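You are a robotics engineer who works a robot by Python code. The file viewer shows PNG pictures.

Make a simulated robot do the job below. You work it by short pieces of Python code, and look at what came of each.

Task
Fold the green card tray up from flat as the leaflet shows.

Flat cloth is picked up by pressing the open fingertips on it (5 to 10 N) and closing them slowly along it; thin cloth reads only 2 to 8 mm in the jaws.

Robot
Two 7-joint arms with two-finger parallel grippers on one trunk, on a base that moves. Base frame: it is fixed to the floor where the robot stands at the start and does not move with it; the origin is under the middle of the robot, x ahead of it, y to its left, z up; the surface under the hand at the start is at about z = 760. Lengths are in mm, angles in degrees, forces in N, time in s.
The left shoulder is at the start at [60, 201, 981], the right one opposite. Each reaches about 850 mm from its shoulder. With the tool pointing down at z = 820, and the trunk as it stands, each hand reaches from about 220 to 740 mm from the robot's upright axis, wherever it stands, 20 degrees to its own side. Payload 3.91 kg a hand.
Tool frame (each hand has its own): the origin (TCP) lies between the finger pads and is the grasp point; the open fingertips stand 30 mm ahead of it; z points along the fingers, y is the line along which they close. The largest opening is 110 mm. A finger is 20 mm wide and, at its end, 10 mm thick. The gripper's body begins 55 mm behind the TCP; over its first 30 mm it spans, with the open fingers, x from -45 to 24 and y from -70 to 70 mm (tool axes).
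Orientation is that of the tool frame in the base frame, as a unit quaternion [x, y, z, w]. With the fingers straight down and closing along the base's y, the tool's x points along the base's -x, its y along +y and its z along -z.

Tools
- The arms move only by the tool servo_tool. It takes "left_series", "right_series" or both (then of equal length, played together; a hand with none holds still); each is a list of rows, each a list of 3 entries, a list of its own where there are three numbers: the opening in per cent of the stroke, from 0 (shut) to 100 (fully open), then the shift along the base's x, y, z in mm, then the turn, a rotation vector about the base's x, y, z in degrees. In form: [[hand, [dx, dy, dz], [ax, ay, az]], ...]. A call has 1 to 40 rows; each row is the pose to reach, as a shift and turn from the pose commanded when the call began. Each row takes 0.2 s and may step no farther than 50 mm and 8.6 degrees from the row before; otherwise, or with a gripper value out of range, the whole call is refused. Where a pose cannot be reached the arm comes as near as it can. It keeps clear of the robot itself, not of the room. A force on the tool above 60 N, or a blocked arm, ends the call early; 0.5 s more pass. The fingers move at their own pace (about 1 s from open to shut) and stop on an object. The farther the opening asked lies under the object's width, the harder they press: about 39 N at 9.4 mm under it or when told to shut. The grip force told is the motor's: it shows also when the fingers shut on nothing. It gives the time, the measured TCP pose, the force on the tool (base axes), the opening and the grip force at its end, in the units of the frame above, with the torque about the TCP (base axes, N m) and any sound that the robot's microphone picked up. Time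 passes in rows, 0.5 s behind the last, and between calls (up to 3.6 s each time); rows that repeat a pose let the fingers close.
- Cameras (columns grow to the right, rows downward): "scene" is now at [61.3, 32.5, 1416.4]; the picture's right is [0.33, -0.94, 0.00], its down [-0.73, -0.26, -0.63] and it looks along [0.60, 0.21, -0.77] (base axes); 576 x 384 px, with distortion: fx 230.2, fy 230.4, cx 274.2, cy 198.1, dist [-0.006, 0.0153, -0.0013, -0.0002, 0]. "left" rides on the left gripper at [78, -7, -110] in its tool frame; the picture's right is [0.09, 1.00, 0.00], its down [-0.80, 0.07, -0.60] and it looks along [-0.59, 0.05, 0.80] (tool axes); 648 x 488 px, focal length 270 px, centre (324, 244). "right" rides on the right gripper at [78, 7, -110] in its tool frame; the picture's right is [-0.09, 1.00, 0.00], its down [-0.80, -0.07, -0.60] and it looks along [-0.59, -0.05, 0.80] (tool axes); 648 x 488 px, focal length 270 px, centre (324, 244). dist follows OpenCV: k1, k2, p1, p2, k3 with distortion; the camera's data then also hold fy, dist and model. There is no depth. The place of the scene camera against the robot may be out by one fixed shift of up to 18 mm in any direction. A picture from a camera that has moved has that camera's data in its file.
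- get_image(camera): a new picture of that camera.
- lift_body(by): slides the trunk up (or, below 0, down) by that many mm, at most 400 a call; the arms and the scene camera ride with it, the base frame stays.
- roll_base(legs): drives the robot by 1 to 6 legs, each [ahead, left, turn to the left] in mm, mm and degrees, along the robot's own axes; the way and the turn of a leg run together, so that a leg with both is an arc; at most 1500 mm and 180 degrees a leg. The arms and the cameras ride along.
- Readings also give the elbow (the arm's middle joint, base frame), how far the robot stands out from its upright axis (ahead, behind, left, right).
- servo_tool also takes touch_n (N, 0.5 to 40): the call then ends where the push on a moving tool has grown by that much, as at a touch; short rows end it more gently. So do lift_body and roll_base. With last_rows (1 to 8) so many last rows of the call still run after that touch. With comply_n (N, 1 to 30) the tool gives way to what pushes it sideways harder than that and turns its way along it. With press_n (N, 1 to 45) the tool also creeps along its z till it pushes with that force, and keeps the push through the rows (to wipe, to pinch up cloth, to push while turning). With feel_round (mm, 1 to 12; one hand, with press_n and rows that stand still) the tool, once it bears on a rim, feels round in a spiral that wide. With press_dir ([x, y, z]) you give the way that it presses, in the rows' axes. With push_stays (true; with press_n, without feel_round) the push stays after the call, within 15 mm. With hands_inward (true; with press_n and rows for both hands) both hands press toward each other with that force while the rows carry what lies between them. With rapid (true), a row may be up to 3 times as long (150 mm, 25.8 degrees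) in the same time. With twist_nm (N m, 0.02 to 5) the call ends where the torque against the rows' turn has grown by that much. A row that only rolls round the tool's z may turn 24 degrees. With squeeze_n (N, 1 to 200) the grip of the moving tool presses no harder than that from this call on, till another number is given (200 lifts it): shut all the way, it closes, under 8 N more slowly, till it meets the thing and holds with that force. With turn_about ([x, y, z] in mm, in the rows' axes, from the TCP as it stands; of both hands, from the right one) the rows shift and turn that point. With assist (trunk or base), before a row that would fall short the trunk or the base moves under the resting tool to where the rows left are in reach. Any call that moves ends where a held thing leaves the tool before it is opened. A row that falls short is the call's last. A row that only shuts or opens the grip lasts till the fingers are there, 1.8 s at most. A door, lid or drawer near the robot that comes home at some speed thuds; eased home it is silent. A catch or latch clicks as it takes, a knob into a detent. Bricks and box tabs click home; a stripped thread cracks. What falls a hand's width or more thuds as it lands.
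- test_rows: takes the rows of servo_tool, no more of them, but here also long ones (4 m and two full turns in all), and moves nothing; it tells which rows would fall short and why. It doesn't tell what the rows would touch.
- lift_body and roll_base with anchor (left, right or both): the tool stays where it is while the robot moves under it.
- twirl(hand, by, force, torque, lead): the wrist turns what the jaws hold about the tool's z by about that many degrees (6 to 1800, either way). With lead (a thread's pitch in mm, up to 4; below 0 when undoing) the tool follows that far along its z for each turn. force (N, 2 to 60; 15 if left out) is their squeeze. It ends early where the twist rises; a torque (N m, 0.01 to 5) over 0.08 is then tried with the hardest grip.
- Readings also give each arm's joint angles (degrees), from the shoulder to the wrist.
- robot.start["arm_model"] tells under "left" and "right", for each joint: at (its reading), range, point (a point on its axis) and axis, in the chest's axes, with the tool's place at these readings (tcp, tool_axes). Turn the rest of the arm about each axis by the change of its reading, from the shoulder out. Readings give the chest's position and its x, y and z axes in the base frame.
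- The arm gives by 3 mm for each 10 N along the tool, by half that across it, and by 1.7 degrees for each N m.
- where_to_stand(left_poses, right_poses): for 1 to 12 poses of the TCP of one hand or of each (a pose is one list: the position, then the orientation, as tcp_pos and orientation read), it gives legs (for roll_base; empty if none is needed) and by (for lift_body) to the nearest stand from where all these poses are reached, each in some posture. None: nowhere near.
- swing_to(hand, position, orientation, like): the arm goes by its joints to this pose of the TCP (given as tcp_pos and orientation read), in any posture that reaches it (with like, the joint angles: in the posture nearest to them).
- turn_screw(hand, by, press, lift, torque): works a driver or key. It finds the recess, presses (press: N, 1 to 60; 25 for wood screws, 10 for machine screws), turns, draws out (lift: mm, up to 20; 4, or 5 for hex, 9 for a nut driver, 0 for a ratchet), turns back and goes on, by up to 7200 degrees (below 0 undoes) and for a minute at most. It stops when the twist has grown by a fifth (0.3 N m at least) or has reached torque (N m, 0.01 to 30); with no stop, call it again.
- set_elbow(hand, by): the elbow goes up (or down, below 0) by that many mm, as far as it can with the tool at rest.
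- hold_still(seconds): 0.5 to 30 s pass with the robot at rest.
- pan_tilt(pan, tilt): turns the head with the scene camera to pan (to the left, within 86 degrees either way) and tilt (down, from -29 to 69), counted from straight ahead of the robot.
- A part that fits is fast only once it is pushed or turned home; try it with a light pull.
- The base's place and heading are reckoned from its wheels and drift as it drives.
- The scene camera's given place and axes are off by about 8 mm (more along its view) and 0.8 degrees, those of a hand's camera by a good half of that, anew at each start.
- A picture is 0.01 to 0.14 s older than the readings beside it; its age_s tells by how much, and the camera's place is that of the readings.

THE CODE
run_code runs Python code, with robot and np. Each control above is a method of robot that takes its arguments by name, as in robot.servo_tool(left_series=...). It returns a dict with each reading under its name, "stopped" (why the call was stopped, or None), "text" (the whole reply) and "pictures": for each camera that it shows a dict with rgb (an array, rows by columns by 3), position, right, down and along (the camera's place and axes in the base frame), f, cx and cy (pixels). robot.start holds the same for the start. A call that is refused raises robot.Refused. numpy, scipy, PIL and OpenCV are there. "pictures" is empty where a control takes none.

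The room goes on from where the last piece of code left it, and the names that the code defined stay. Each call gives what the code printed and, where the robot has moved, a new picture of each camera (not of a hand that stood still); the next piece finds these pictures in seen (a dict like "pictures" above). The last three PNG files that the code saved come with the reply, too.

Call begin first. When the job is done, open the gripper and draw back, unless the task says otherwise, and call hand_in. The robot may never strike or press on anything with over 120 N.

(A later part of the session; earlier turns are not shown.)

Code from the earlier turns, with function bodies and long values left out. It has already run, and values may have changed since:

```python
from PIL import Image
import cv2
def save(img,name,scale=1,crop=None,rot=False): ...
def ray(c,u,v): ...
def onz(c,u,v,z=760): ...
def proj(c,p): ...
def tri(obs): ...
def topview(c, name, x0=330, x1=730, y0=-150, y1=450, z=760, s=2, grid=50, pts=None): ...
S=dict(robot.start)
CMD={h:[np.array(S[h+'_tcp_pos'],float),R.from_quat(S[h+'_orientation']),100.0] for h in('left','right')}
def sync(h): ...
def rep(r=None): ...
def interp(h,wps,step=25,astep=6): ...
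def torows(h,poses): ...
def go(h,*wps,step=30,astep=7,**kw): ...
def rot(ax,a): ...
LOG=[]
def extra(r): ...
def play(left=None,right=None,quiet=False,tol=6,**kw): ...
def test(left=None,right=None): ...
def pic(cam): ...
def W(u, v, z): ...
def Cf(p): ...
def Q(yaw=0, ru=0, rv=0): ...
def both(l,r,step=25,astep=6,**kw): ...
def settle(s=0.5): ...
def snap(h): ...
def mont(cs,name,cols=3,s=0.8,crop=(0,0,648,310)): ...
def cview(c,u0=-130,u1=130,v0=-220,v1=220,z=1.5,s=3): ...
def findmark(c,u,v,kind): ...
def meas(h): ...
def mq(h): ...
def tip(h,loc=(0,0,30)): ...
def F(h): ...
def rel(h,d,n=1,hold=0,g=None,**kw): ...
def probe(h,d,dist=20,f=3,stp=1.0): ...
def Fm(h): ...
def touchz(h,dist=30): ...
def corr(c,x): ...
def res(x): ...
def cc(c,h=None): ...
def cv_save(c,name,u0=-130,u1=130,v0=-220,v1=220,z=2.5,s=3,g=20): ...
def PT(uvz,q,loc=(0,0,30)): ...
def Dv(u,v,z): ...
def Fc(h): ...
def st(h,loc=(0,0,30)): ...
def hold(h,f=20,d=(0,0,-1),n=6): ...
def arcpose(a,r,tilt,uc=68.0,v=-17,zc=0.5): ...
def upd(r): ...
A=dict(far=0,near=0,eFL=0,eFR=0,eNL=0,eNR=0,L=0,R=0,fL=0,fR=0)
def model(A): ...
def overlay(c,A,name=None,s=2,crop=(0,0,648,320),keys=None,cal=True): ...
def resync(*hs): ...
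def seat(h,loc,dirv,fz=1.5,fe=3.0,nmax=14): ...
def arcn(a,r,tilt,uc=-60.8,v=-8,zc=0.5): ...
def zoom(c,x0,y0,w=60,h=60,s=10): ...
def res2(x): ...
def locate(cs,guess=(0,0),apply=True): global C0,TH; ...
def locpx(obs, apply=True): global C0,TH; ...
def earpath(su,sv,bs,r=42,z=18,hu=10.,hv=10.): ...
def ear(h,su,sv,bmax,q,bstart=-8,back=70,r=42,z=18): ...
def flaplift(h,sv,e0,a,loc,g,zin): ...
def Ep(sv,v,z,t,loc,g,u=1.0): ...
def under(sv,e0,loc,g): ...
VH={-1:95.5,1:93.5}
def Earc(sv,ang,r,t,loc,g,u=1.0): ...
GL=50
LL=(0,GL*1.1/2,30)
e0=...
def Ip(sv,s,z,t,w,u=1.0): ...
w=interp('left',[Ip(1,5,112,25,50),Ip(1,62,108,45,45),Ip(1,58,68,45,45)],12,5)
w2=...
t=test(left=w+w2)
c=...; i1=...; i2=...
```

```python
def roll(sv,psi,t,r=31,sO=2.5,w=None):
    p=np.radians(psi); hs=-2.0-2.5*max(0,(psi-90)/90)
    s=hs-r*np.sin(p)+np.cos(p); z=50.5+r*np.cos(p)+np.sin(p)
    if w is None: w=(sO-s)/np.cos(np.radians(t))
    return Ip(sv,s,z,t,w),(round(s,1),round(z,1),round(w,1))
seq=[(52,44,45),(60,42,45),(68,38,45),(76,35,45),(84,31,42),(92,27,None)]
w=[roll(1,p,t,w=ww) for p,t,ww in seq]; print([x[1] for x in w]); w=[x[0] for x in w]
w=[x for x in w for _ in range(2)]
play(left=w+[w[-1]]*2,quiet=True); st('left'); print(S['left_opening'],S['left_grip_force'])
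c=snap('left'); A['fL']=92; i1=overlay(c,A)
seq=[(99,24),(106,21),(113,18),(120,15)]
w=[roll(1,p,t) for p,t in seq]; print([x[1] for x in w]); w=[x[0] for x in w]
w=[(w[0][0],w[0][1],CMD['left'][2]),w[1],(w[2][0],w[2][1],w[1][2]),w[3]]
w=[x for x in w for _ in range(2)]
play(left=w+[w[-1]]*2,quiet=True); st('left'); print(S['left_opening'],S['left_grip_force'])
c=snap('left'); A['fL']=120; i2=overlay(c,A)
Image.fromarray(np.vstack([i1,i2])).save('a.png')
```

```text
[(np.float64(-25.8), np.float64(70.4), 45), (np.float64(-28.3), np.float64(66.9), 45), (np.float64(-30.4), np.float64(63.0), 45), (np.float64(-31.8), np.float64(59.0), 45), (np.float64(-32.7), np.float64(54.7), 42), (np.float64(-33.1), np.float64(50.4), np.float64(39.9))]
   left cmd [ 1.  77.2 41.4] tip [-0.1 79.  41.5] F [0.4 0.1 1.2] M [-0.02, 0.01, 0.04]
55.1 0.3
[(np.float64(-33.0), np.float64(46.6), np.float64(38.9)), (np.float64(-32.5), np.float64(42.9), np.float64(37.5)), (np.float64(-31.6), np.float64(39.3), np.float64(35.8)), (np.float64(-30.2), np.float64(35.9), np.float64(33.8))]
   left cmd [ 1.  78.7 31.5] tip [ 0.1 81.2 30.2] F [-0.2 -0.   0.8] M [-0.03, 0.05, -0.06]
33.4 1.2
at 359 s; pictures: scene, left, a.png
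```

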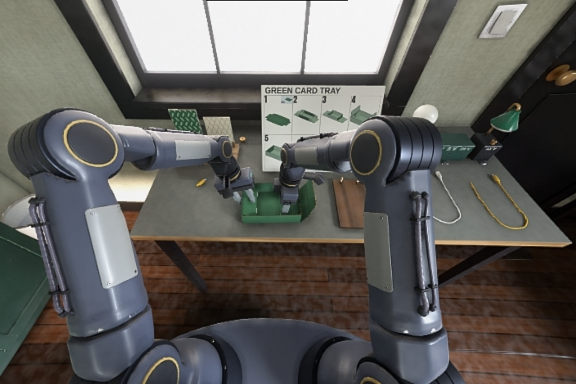

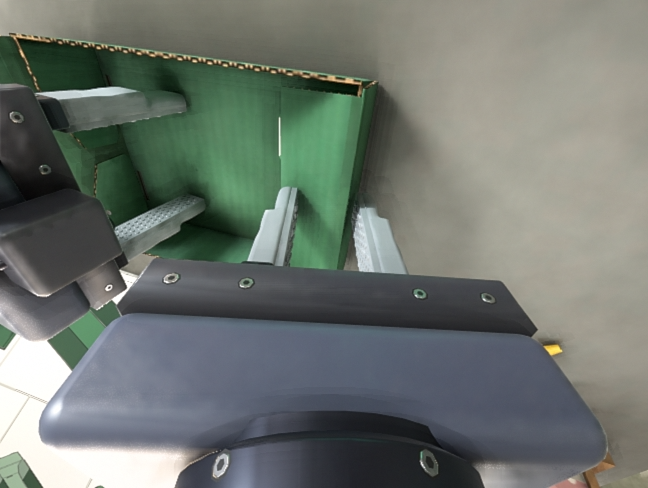

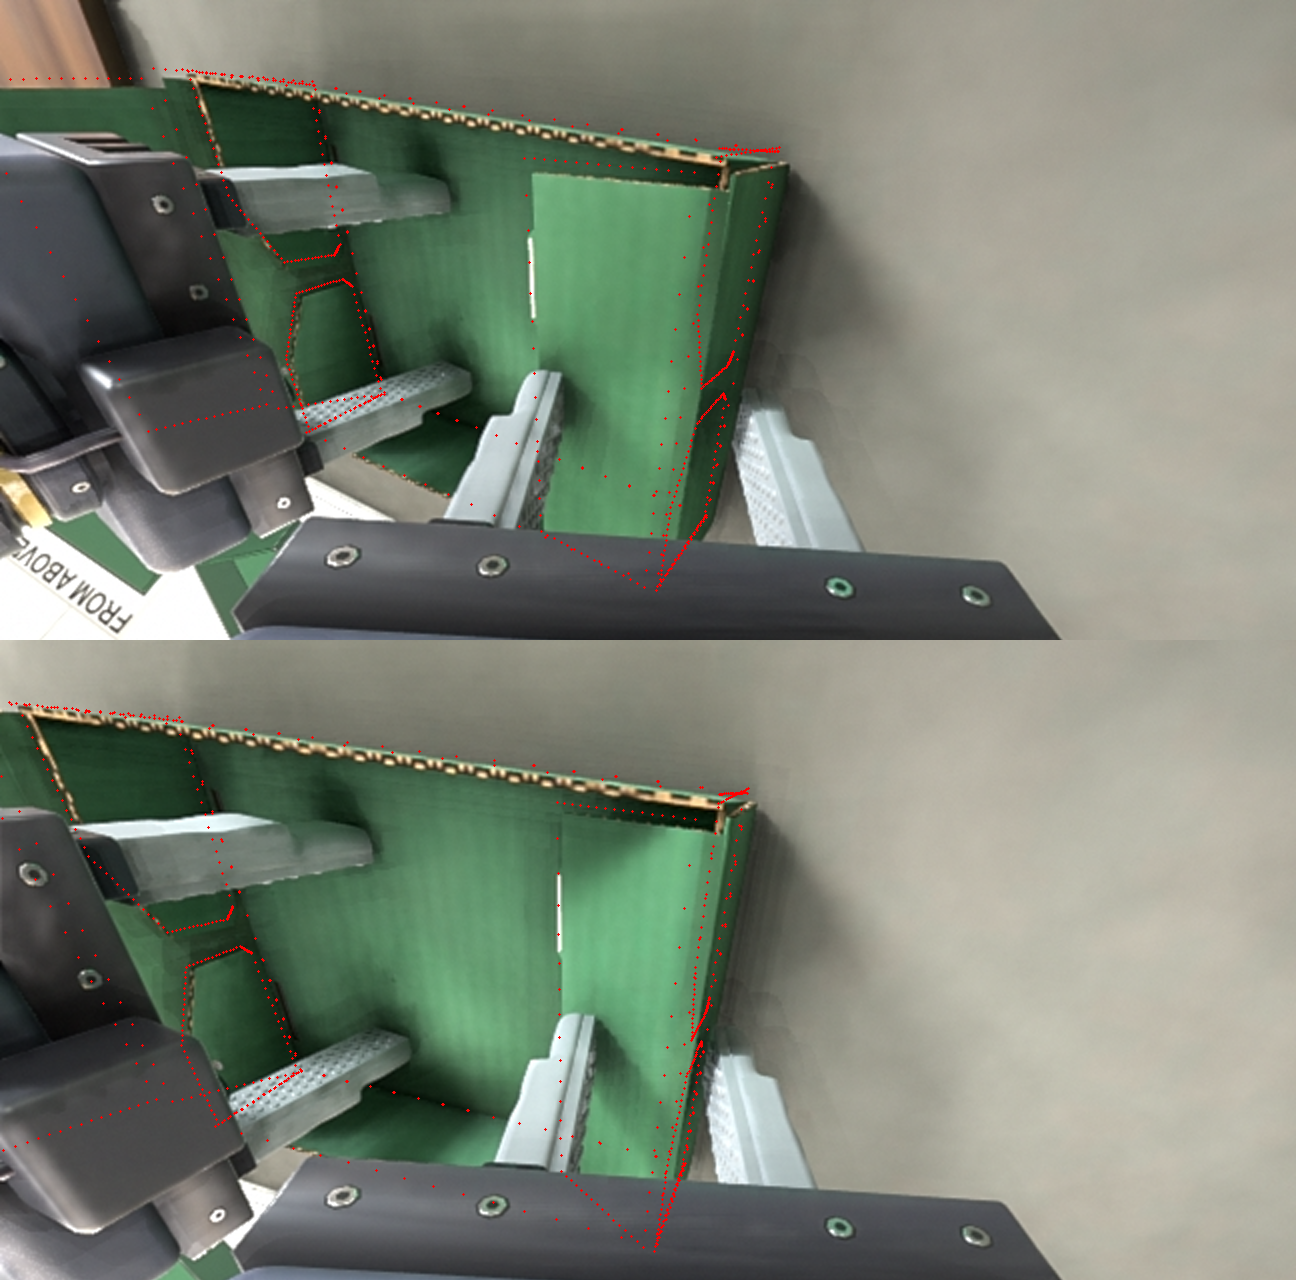

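```python
ims=[]
for p,t in [(130,12),(140,9),(150,6),(158,4),(166,2)]:
    x,info=roll(1,p,t,r=32,sO=2.0)
    r=play(left=[x]*4,quiet=True,squeeze_n=20); print(p,info,S['left_opening'],S['left_grip_force'],end=''); st('left')
    if p in(150,166):
        c=snap('left'); ims.append(cv2.resize(np.ascontiguousarray(c['rgb'][40:290,150:500]),None,fx=3,fy=3,interpolation=cv2.INTER_CUBIC))
Image.fromarray(np.vstack(ims)).save('a.png')
```

```text
130 (np.float64(-28.3), np.float64(30.7), np.float64(30.9)) 31.1 1.3   left cmd [ 1.  79.4 27.5] tip [ 1.3 80.4 27.4] F [0.3 0.2 1.8] M [0.02, 0.02, 0.01]
140 (np.float64(-24.7), np.float64(26.6), np.float64(27.1)) 27.3 2.0   left cmd [ 1.  81.1 24.5] tip [ 1.  83.  24.3] F [0.1 0.3 0.9] M [0.03, 0.04, 0.03]
150 (np.float64(-20.5), np.float64(23.3), np.float64(22.7)) 21.5 3.9   left cmd [ 1.  83.2 22.1] tip [-0.  84.9 22.2] F [-0.4  0.7  1.3] M [0.08, 0.06, -0.01]
158 (np.float64(-16.8), np.float64(21.2), np.float64(18.8)) 19.3 3.3   left cmd [ 1.  85.1 20.5] tip [-0.  85.9 21.6] F [-1.9  2.   2.9] M [0.07, 0.06, -0.01]
166 (np.float64(-12.8), np.float64(19.7), np.float64(14.8)) 16.0 4.1   left cmd [ 1.  87.1 19.4] tip [-0.1 87.9 19.9] F [-1.   0.3  3.4] M [0.03, 0.01, -0.04]
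at 366 s; pictures: scene, left, a.png
```

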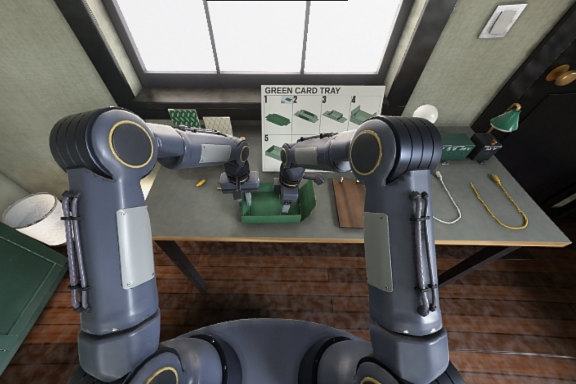

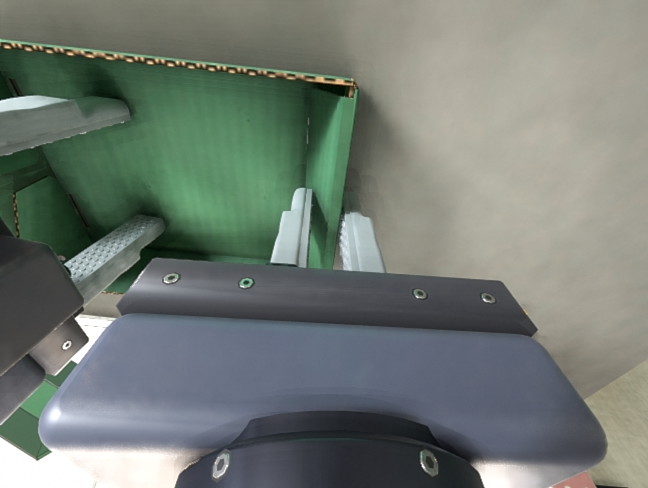

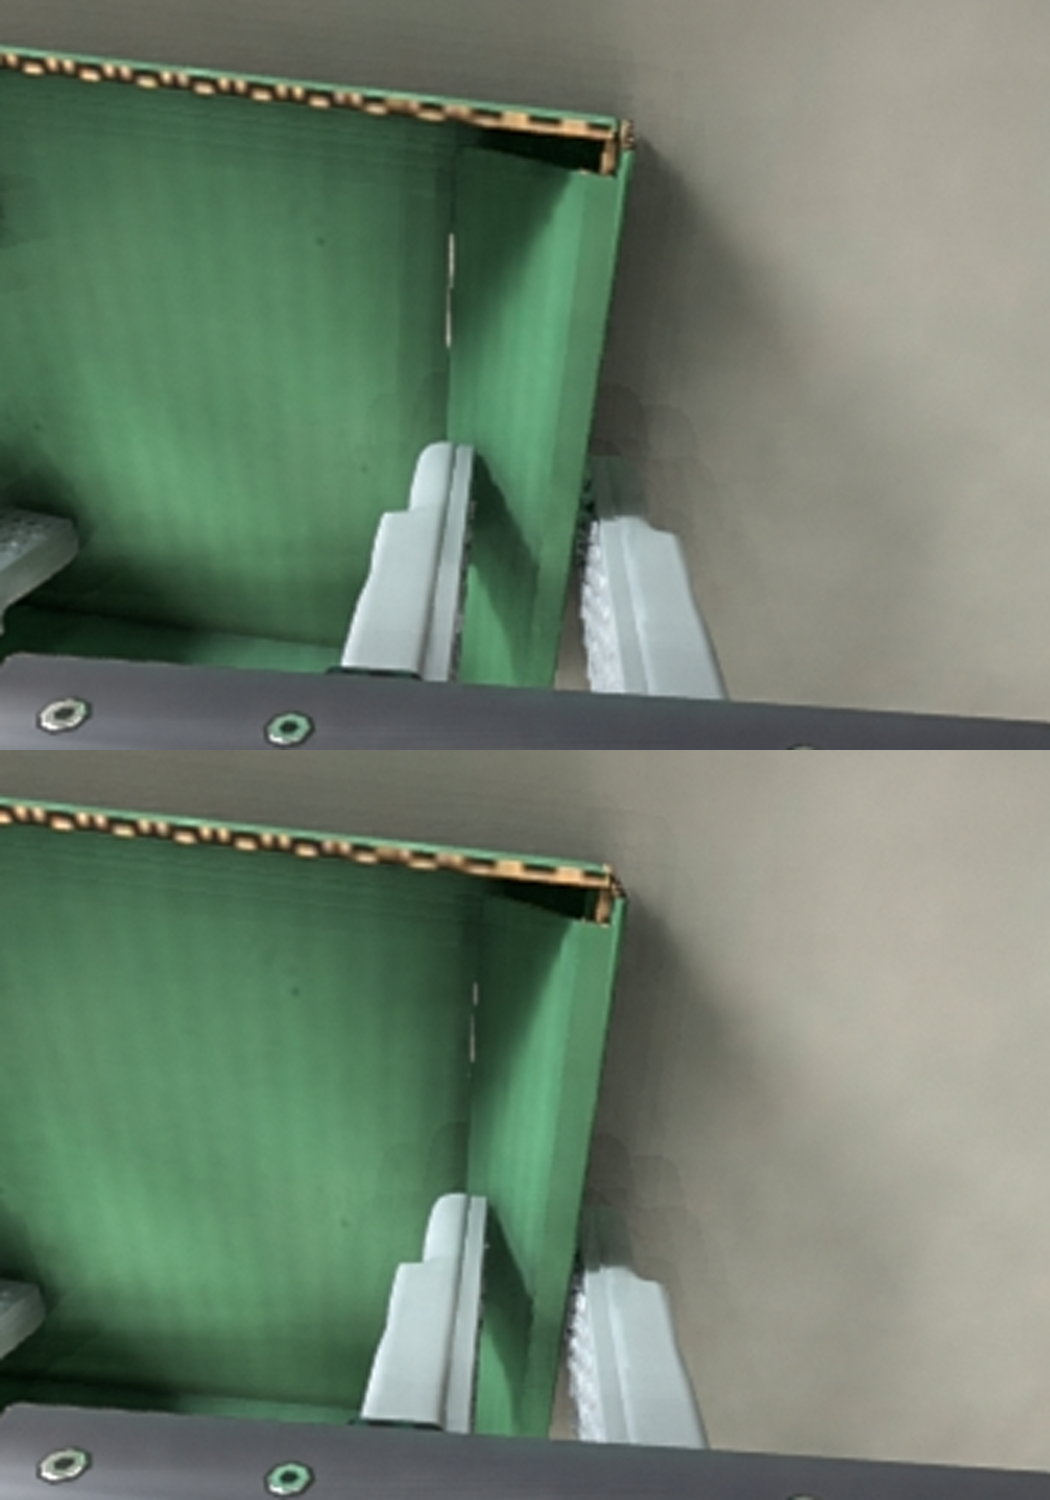

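```python
ims=[]
for ww in (11,7.5,4):
    x=Ip(1,2.0-max(ww,6.5)+(max(ww,6.5)-ww)/2,20.3,0,ww)
    r=play(left=[x]*5,quiet=True,squeeze_n=20); print(ww,S['left_opening'],S['left_grip_force'],end=''); st('left')
    c=snap('left'); ims.append(cv2.resize(np.ascontiguousarray(c['rgb'][40:290,230:430]),None,fx=2.6,fy=2.6,interpolation=cv2.INTER_CUBIC))
Image.fromarray(np.hstack(ims)).save('a.png'); st('right')
```

```text
11 15.0 14.3   left cmd [ 1.  89.  20.3] tip [-0.  88.7 20.4] F [ 1.  -1.9  2. ] M [-0.33, 0.07, -0.07]
7.5 14.2 16.6   left cmd [ 1.  90.7 20.3] tip [ 1.5 89.1 19.9] F [ 1.6 -3.2  3.4] M [-0.38, -0.01, 0.02]
4 14.1 19.1   left cmd [ 1.  91.2 20.3] tip [ 1.5 89.3 19.9] F [ 1.4 -4.   3.2] M [-0.44, -0.22, 0.0]
   right cmd [  0.6 -38.9   3.1] tip [ -1.3 -37.5   2.5] F [-1.3 -0.6 17.5] M [-0.15, 0.14, 0.05]
at 369 s; pictures: scene, a.png
```

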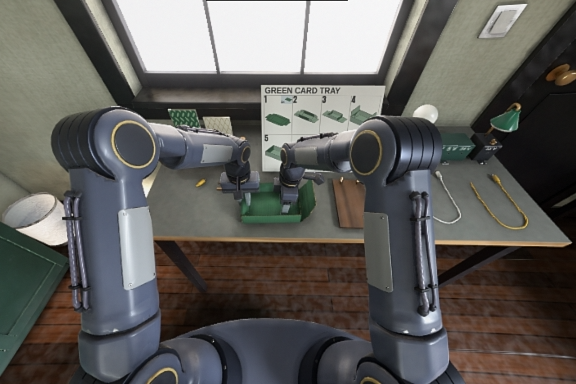

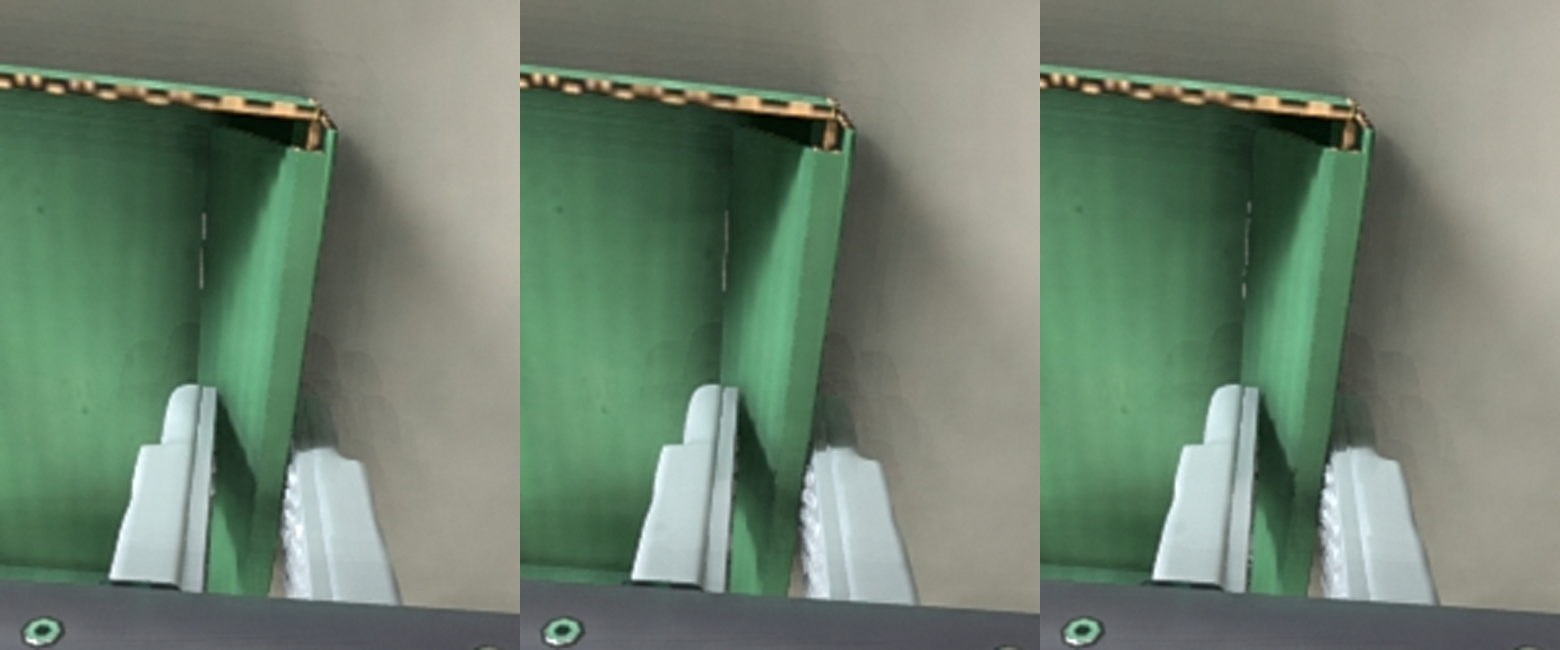

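```python
ims=[]
def Cp(sv,vc,z,t,w,u=1.0):
    q=Q(0,-sv*t); return (PT((u,sv*vc,z),q),q,w/1.1)
for t_ in (3,6,9):
    x=Cp(1,90.5,21.0+7*np.sin(np.radians(t_)),t_,4)
    r=play(left=[x]*4,quiet=True,squeeze_n=20); print(t_,S['left_opening'],S['left_grip_force'],end=''); st('left')
    c=snap('left'); ims.append(cv2.resize(np.ascontiguousarray(c['rgb'][40:290,230:430]),None,fx=2.6,fy=2.6,interpolation=cv2.INTER_CUBIC))
    if S['left_opening']<8: break
Image.fromarray(np.hstack(ims)).save('a.png'); st('right')
```

```text
3 11.7 19.3   left cmd [ 1.  90.5 21.4] tip [ 1.8 90.3 20.9] F [ 1.  -3.3  1.7] M [-0.16, 0.06, -0.06]
6 9.3 18.1   left cmd [ 1.  90.5 21.7] tip [ 0.9 91.8 21.6] F [ 1.3 -1.7  2.3] M [-0.1, -0.01, 0.01]
9 9.7 17.6   left cmd [ 1.  90.5 22.1] tip [ 0.1 91.7 21.3] F [ 1.8 -2.3  1.4] M [0.47, 0.02, 0.0]
   right cmd [  0.6 -38.9   3.1] tip [ -1.2 -37.4   2.5] F [-1.2 -0.6 17.5] M [-0.12, 0.1, 0.02]
at 372 s; pictures: scene, left, a.png
```

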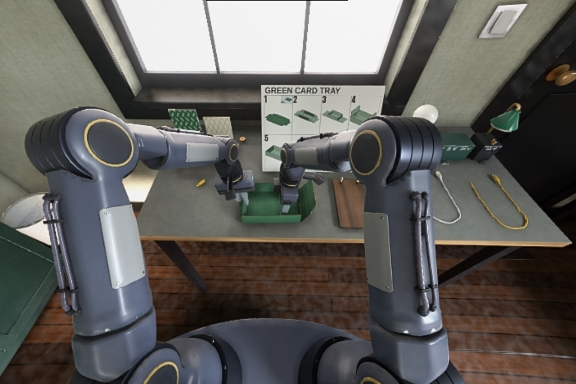

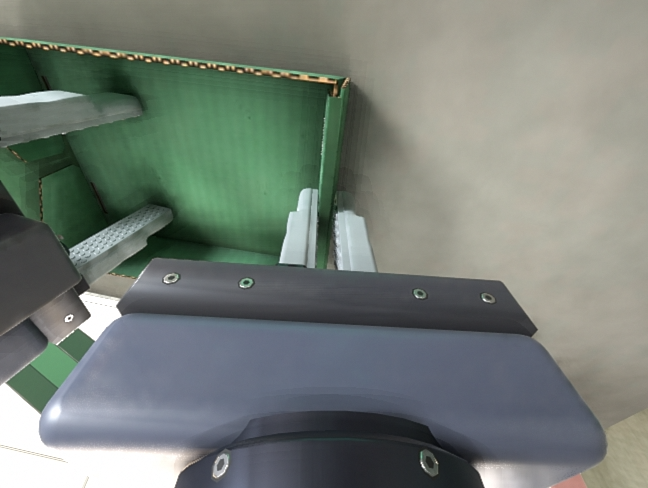

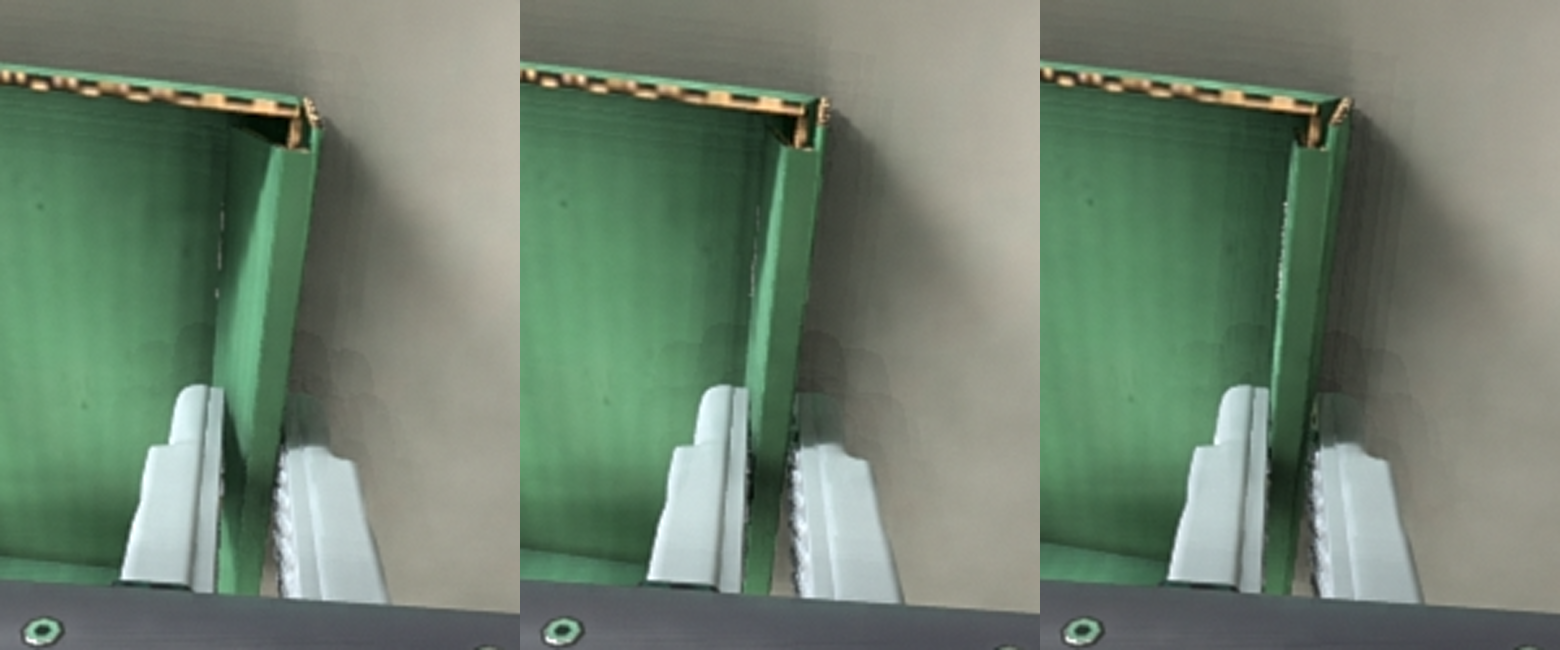

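```python
ims=[]
for t_ in (5,3,1):
    x=Cp(1,91.0,22.3,t_,0)
    r=play(left=[x]*4,quiet=True,squeeze_n=20); print(t_,S['left_opening'],S['left_grip_force'],end=''); st('left')
    c=snap('left'); ims.append(cv2.resize(np.ascontiguousarray(c['rgb'][40:290,230:430]),None,fx=2.6,fy=2.6,interpolation=cv2.INTER_CUBIC))
Image.fromarray(np.hstack(ims)).save('a.png'); st('right')
```

```text
5 8.6 18.4   left cmd [ 1.  91.  22.3] tip [ 0.1 93.7 21.9] F [ 1.7 -0.2  1.7] M [-0.11, -0.02, -0.01]
3 8.4 16.8   left cmd [ 1.  91.  22.3] tip [ 0.2 93.  21.7] F [ 2.  -0.6  1.7] M [-0.09, -0.08, 0.02]
1 6.3 19.3   left cmd [ 1.  91.  22.3] tip [ 0.2 93.7 21.8] F [2.3 0.6 2.2] M [0.04, -0.02, -0.04]
   right cmd [  0.6 -38.9   3.1] tip [ -1.4 -37.4   2.5] F [-1.2 -0.8 17.5] M [-0.14, 0.16, 0.05]
at 375 s; pictures: scene, left, a.png
```

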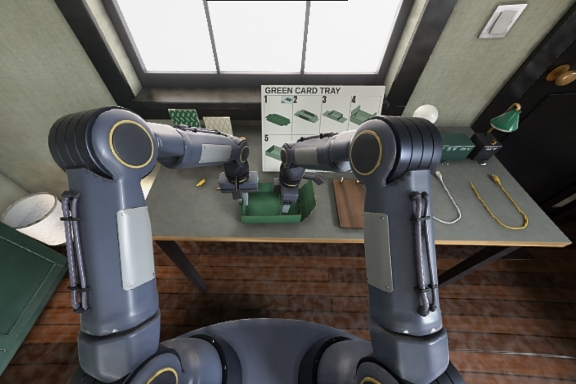

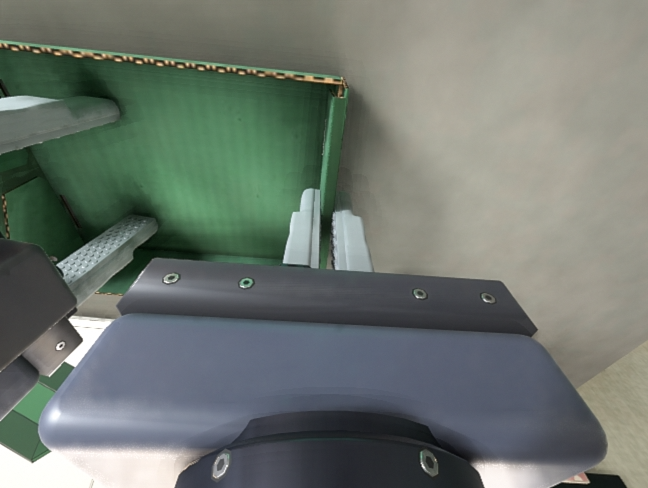

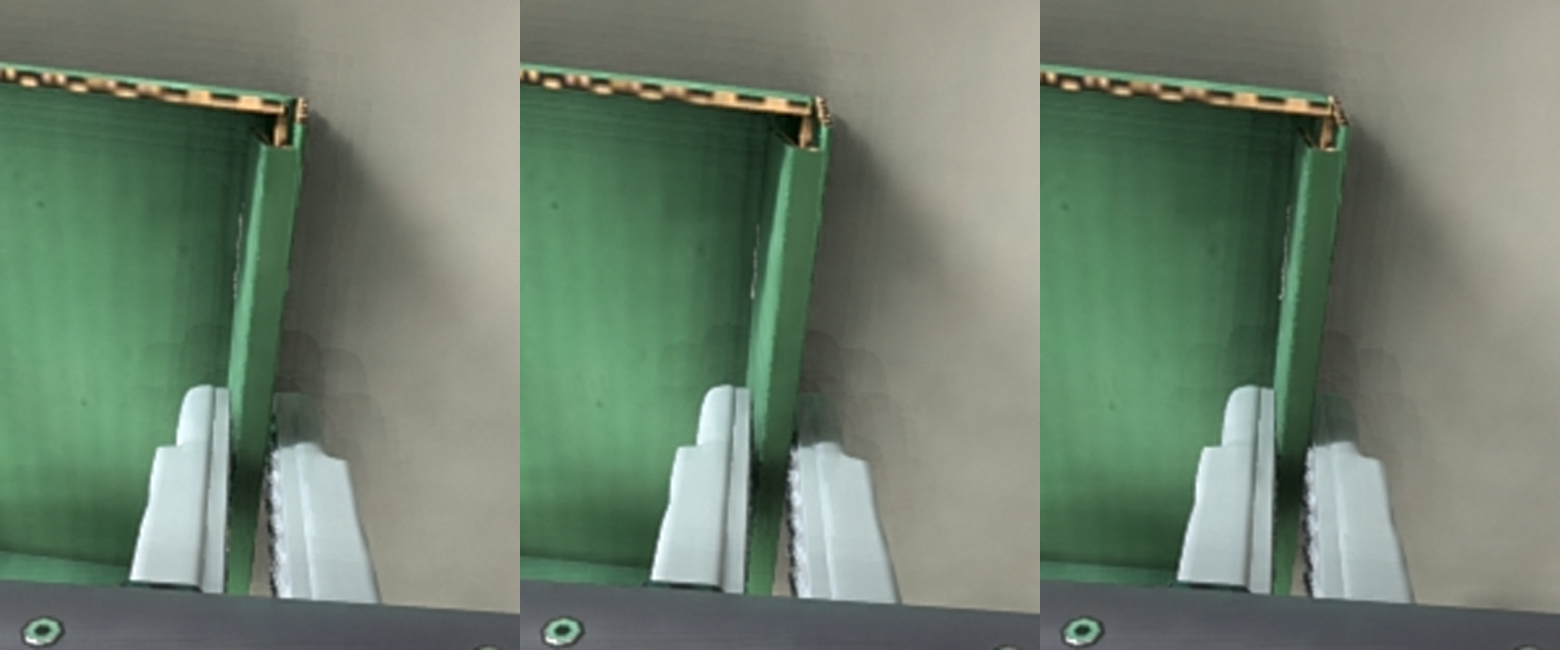

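```python
print([i for i,t in enumerate(LOG) if 'click' in t or 'sound' in t], len(LOG))
ims=[]
for t_,sq in ((0,20),(-1.5,20),(-1.5,30)):
    x=Cp(1,91.5,22.3,t_,0)
    r=play(left=[x]*4,quiet=True,squeeze_n=sq); print(t_,S['left_opening'],S['left_grip_force'],end=''); st('left')
    c=snap('left'); ims.append(cv2.resize(np.ascontiguousarray(c['rgb'][40:290,230:430]),None,fx=2.6,fy=2.6,interpolation=cv2.INTER_CUBIC))
    if 'click' in r['text']: break
Image.fromarray(np.hstack(ims)).save('a.png'); st('right')
```

```text
[] 284
0 5.8 17.6   left cmd [ 1.  91.5 22.3] tip [ 0.1 94.  22.7] F [0.6 1.9 4.6] M [0.14, -0.24, 0.01]
-1.5 5.8 18.1   left cmd [ 1.  91.5 22.3] tip [ 0.1 94.1 22.6] F [-0.8  2.9  4.8] M [-0.13, -0.2, 0.03]
-1.5 5.7 39.1   left cmd [ 1.  91.5 22.3] tip [ 0.2 94.1 22.6] F [-1.4  3.1  5.3] M [-0.29, -0.48, 0.03]
   right cmd [  0.6 -38.9   3.1] tip [ -1.3 -37.4   2.5] F [-1.  -1.1 17.2] M [-0.15, 0.19, 0.08]
at 378 s; pictures: scene, a.png
```

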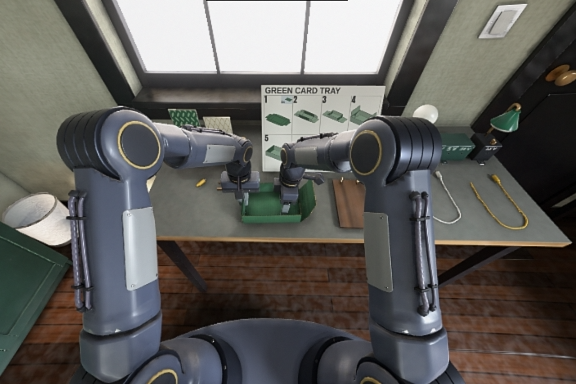

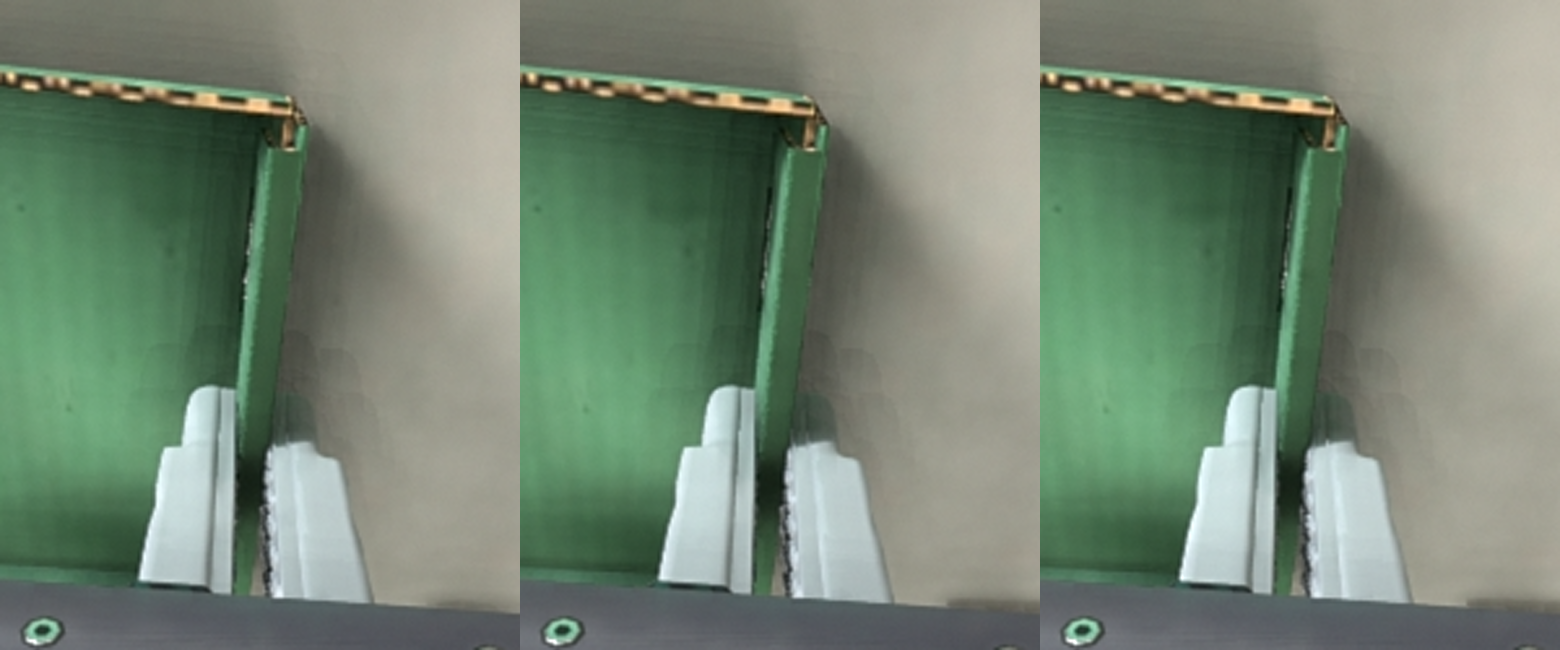

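```python
ims=[]
for sq in (10,4):
    x=Cp(1,92.0,22.3,0,0)
    r=play(left=[x]*5,quiet=True,squeeze_n=sq); print(sq,S['left_opening'],S['left_grip_force'],end=''); st('left')
    c=snap('left'); ims.append(cv2.resize(np.ascontiguousarray(c['rgb'][60:200,290:370]),None,fx=6,fy=6,interpolation=cv2.INTER_CUBIC))
print(r['text'])
Image.fromarray(np.hstack(ims)).save('a.png')
```

```text
10 6.1 11.8   left cmd [ 1.  92.  22.3] tip [ 0.2 94.2 22.7] F [-1.7 -0.3  4.7] M [0.0, -0.09, 0.01]
4 6.3 4.8   left cmd [ 1.  92.  22.3] tip [ 0.2 94.4 22.4] F [-0.9 -0.5  4. ] M [-0.06, 0.01, -0.02]
t: 379.9
left_tcp_pos: [551.0, 287.4, 812.4]
left_orientation: [-0.086, 0.996, 0.003, 0.004]
left_ft_force: [-2.0, -0.2, 4.3]
left_mean force: [-0.84, -0.65, 3.98]
left_moment: [-0.06, 0.01, -0.02]
left_opening: 6.3
left_grip_force: 4.8
left_joint angles: [-15.7, 50.0, -4.6, 84.0, -20.9, 52.1, 28.2]
left_elbow: [310.8, 360.5, 1205.0]
right_tcp_pos: [573.6, 153.6, 792.2]
right_orientation: [0.765, -0.64, -0.052, -0.045]
right_ft_force: [-1.0, -0.7, 17.1]
right_mean force: [-0.72, -0.96, 17.13]
right_still pressing with: 18
right_moment: [-0.14, 0.12, 0.07]
right_opening: 65.7
right_grip_force: 0.1
right_joint angles: [-21.3, 56.0, -8.6, 80.1, -6.2, 48.0, -71.6]
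right_elbow: [382.6, -12.3, 1190.9]
left joints allow a turn about the tool's z of: [220.0, -190.0]
trunk travel left (down, up): [-423.0, 167.0]
robot x, y, heading: [37.9, 109.3, 7.9]
stands out: [595.0, 287.0, 289.0, 292.0]
chest position: [37.5, 111.7, 980.0]
chest axes: [[0.9902, 0.1397, -0.0012], [-0.1397, 0.9902, -0.0001], [0.0012, 0.0003, 1.0]]
head pan, tilt: [0.1, 51.9]
at 380 s; pictures: scene, a.png
```

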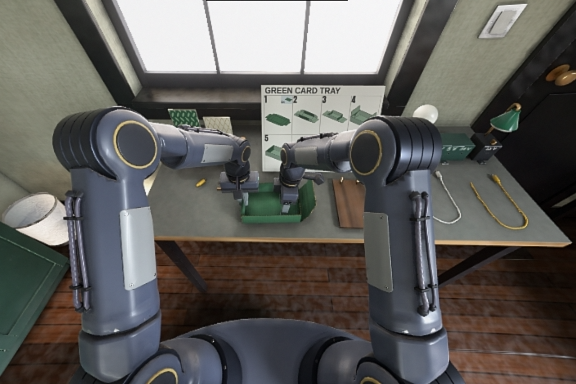

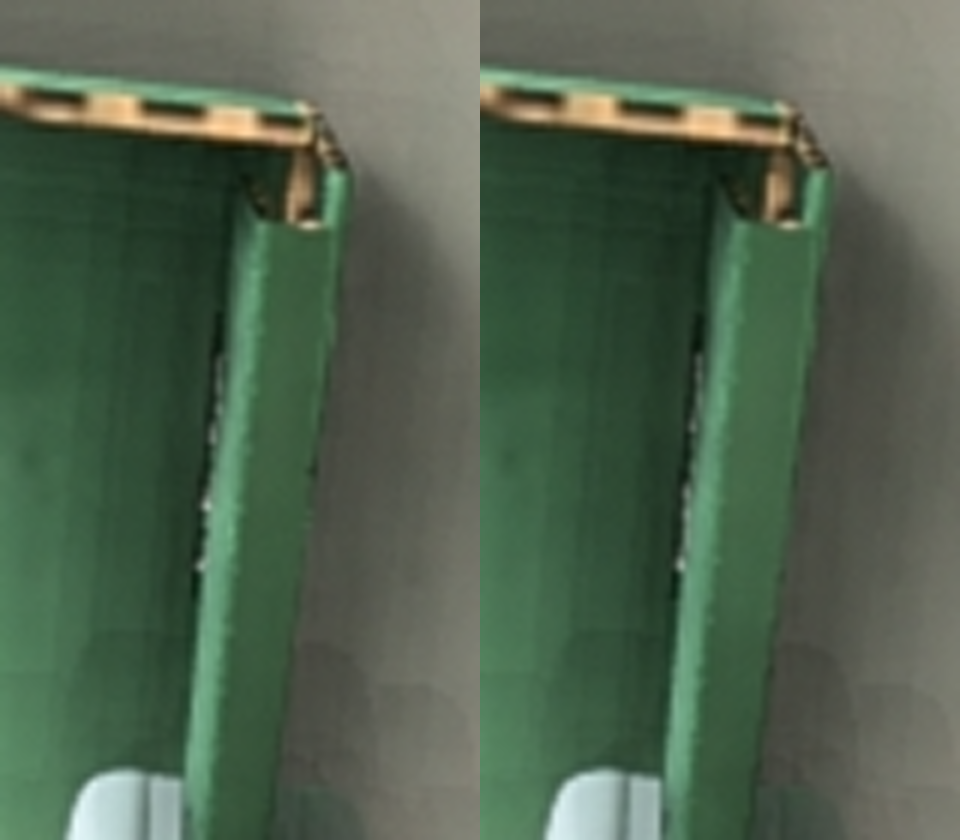

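```python
ims=[]
for ww in (10,15,22):
    x=Cp(1,92.0,22.3,0,ww)
    r=play(left=[x]*5,quiet=True,squeeze_n=20); print(ww,S['left_opening'],S['left_grip_force'],end=''); st('left')
    c=snap('left'); ims.append(cv2.resize(np.ascontiguousarray(c['rgb'][60:270,270:390]),None,fx=4,fy=4,interpolation=cv2.INTER_CUBIC))
    if S['left_grip_force']>1.5 and ww>10: break
Image.fromarray(np.hstack(ims)).save('a.png')
```

```text
10 10.2 0.1   left cmd [ 1.  92.  22.3] tip [-0.1 94.  22.4] F [ 0.8 -0.3  0. ] M [-0.03, -0.03, -0.01]
15 15.7 0.0   left cmd [ 1.  92.  22.3] tip [-0.  93.6 23.2] F [ 0.  -0.1 -0. ] M [0.01, 0.0, 0.02]
22 22.3 0.0   left cmd [ 1.  92.  22.3] tip [-0.4 93.8 23.7] F [-0.1  0.1 -0. ] M [-0.01, -0.01, 0.0]
at 385 s; pictures: scene, left, a.png
```

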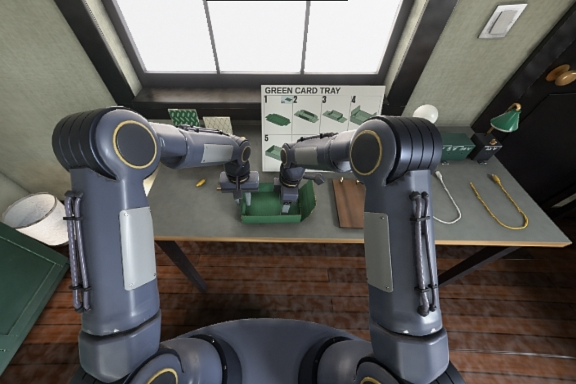

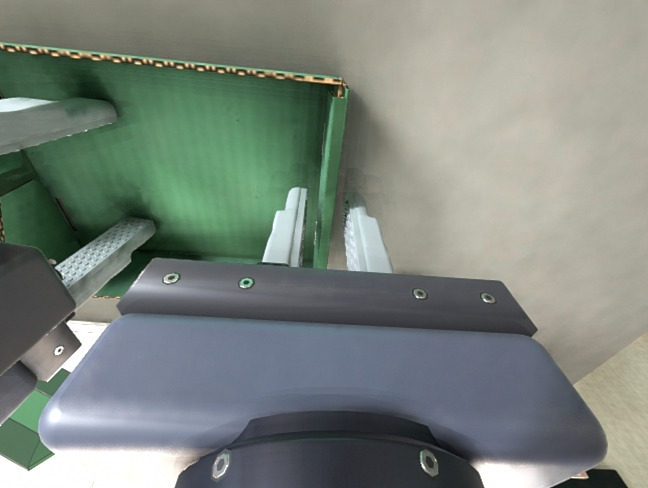

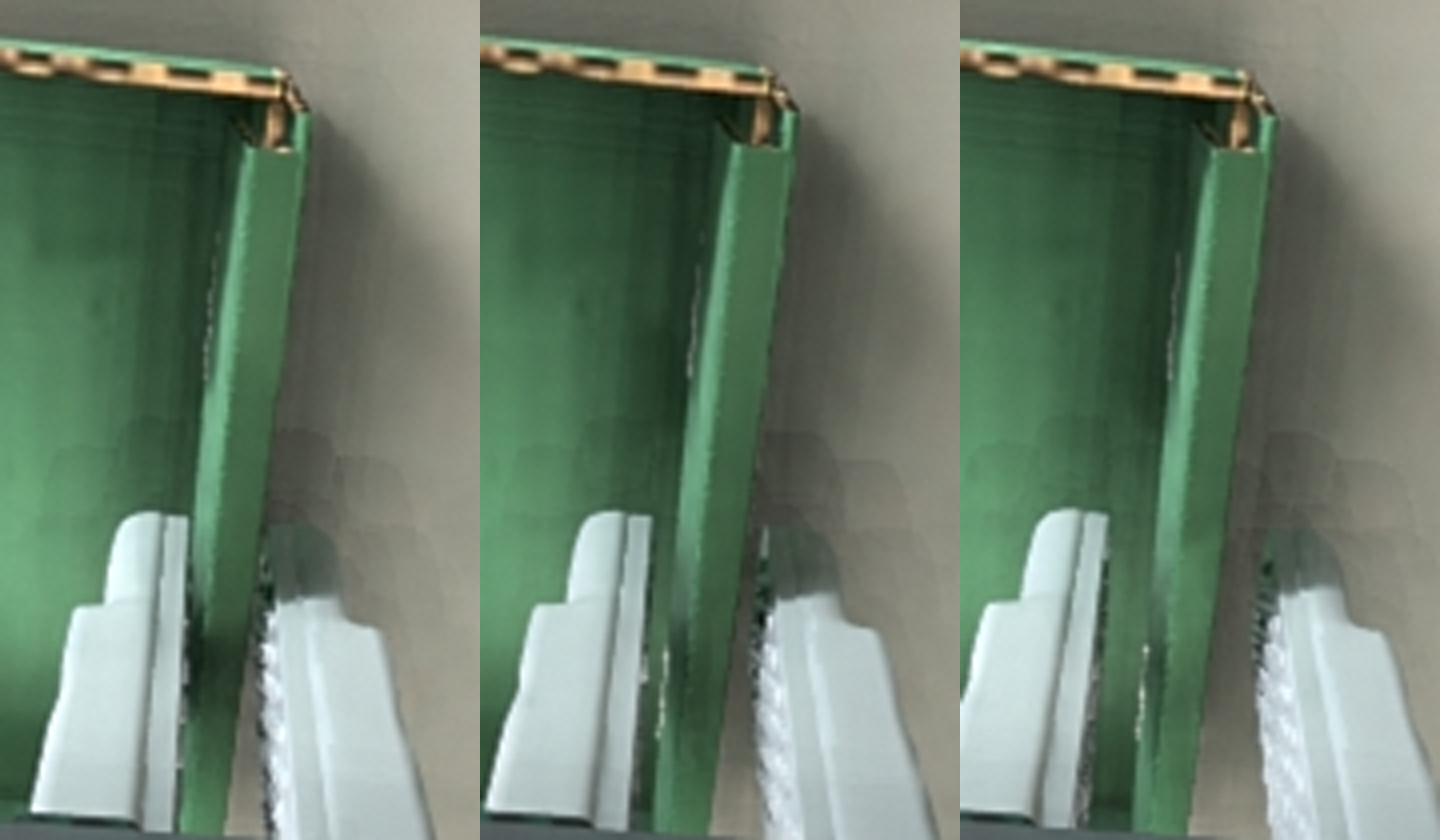

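```python
A['L']=90; A['fL']=180
rel('left',[0,0,70],5,1,g=25)
rel('right',[0,0,115],7,1); resync()
qL=Q(-90,-10)
VH[-1]=94.5
wl=interp('left',[(W(0,120,135),Q(-45,-5),60),(PT((0,52,100),qL,(10,0,30)),qL,60),(PT((0,52,5),qL,(10,0,30)),)],20,7)
wr=interp('right',[(W(0,-140,160),Q(45,20),41),Ip(-1,62,112,45,45),Ip(-1,58,68,45,45)],15,6)
t=test(wl,wr)
if t.startswith('every'):
    play(wl+[wl[-1]],wr+[wr[-1]],quiet=True)
    hold('left',16,n=12); st('right',(0,22.5,30))
    Image.fromarray(np.vstack([overlay(snap('left'),A),overlay(snap('right'),A)])).save('a.png')
```

```text
every row is in reach
   left cmd [-0.2 41.3  1.7] tip [-0.2 41.3  1.7] F [-2.5  0.8 14.5] M [0.06, -0.01, -0.01]
   right cmd [   1.  -152.5   68. ] tip [   3.  -153.8   69.8] F [ 0.1 -0.2  0.1] M [-0.01, -0.01, 0.01]
at 396 s; pictures: scene, right, left, a.png
```

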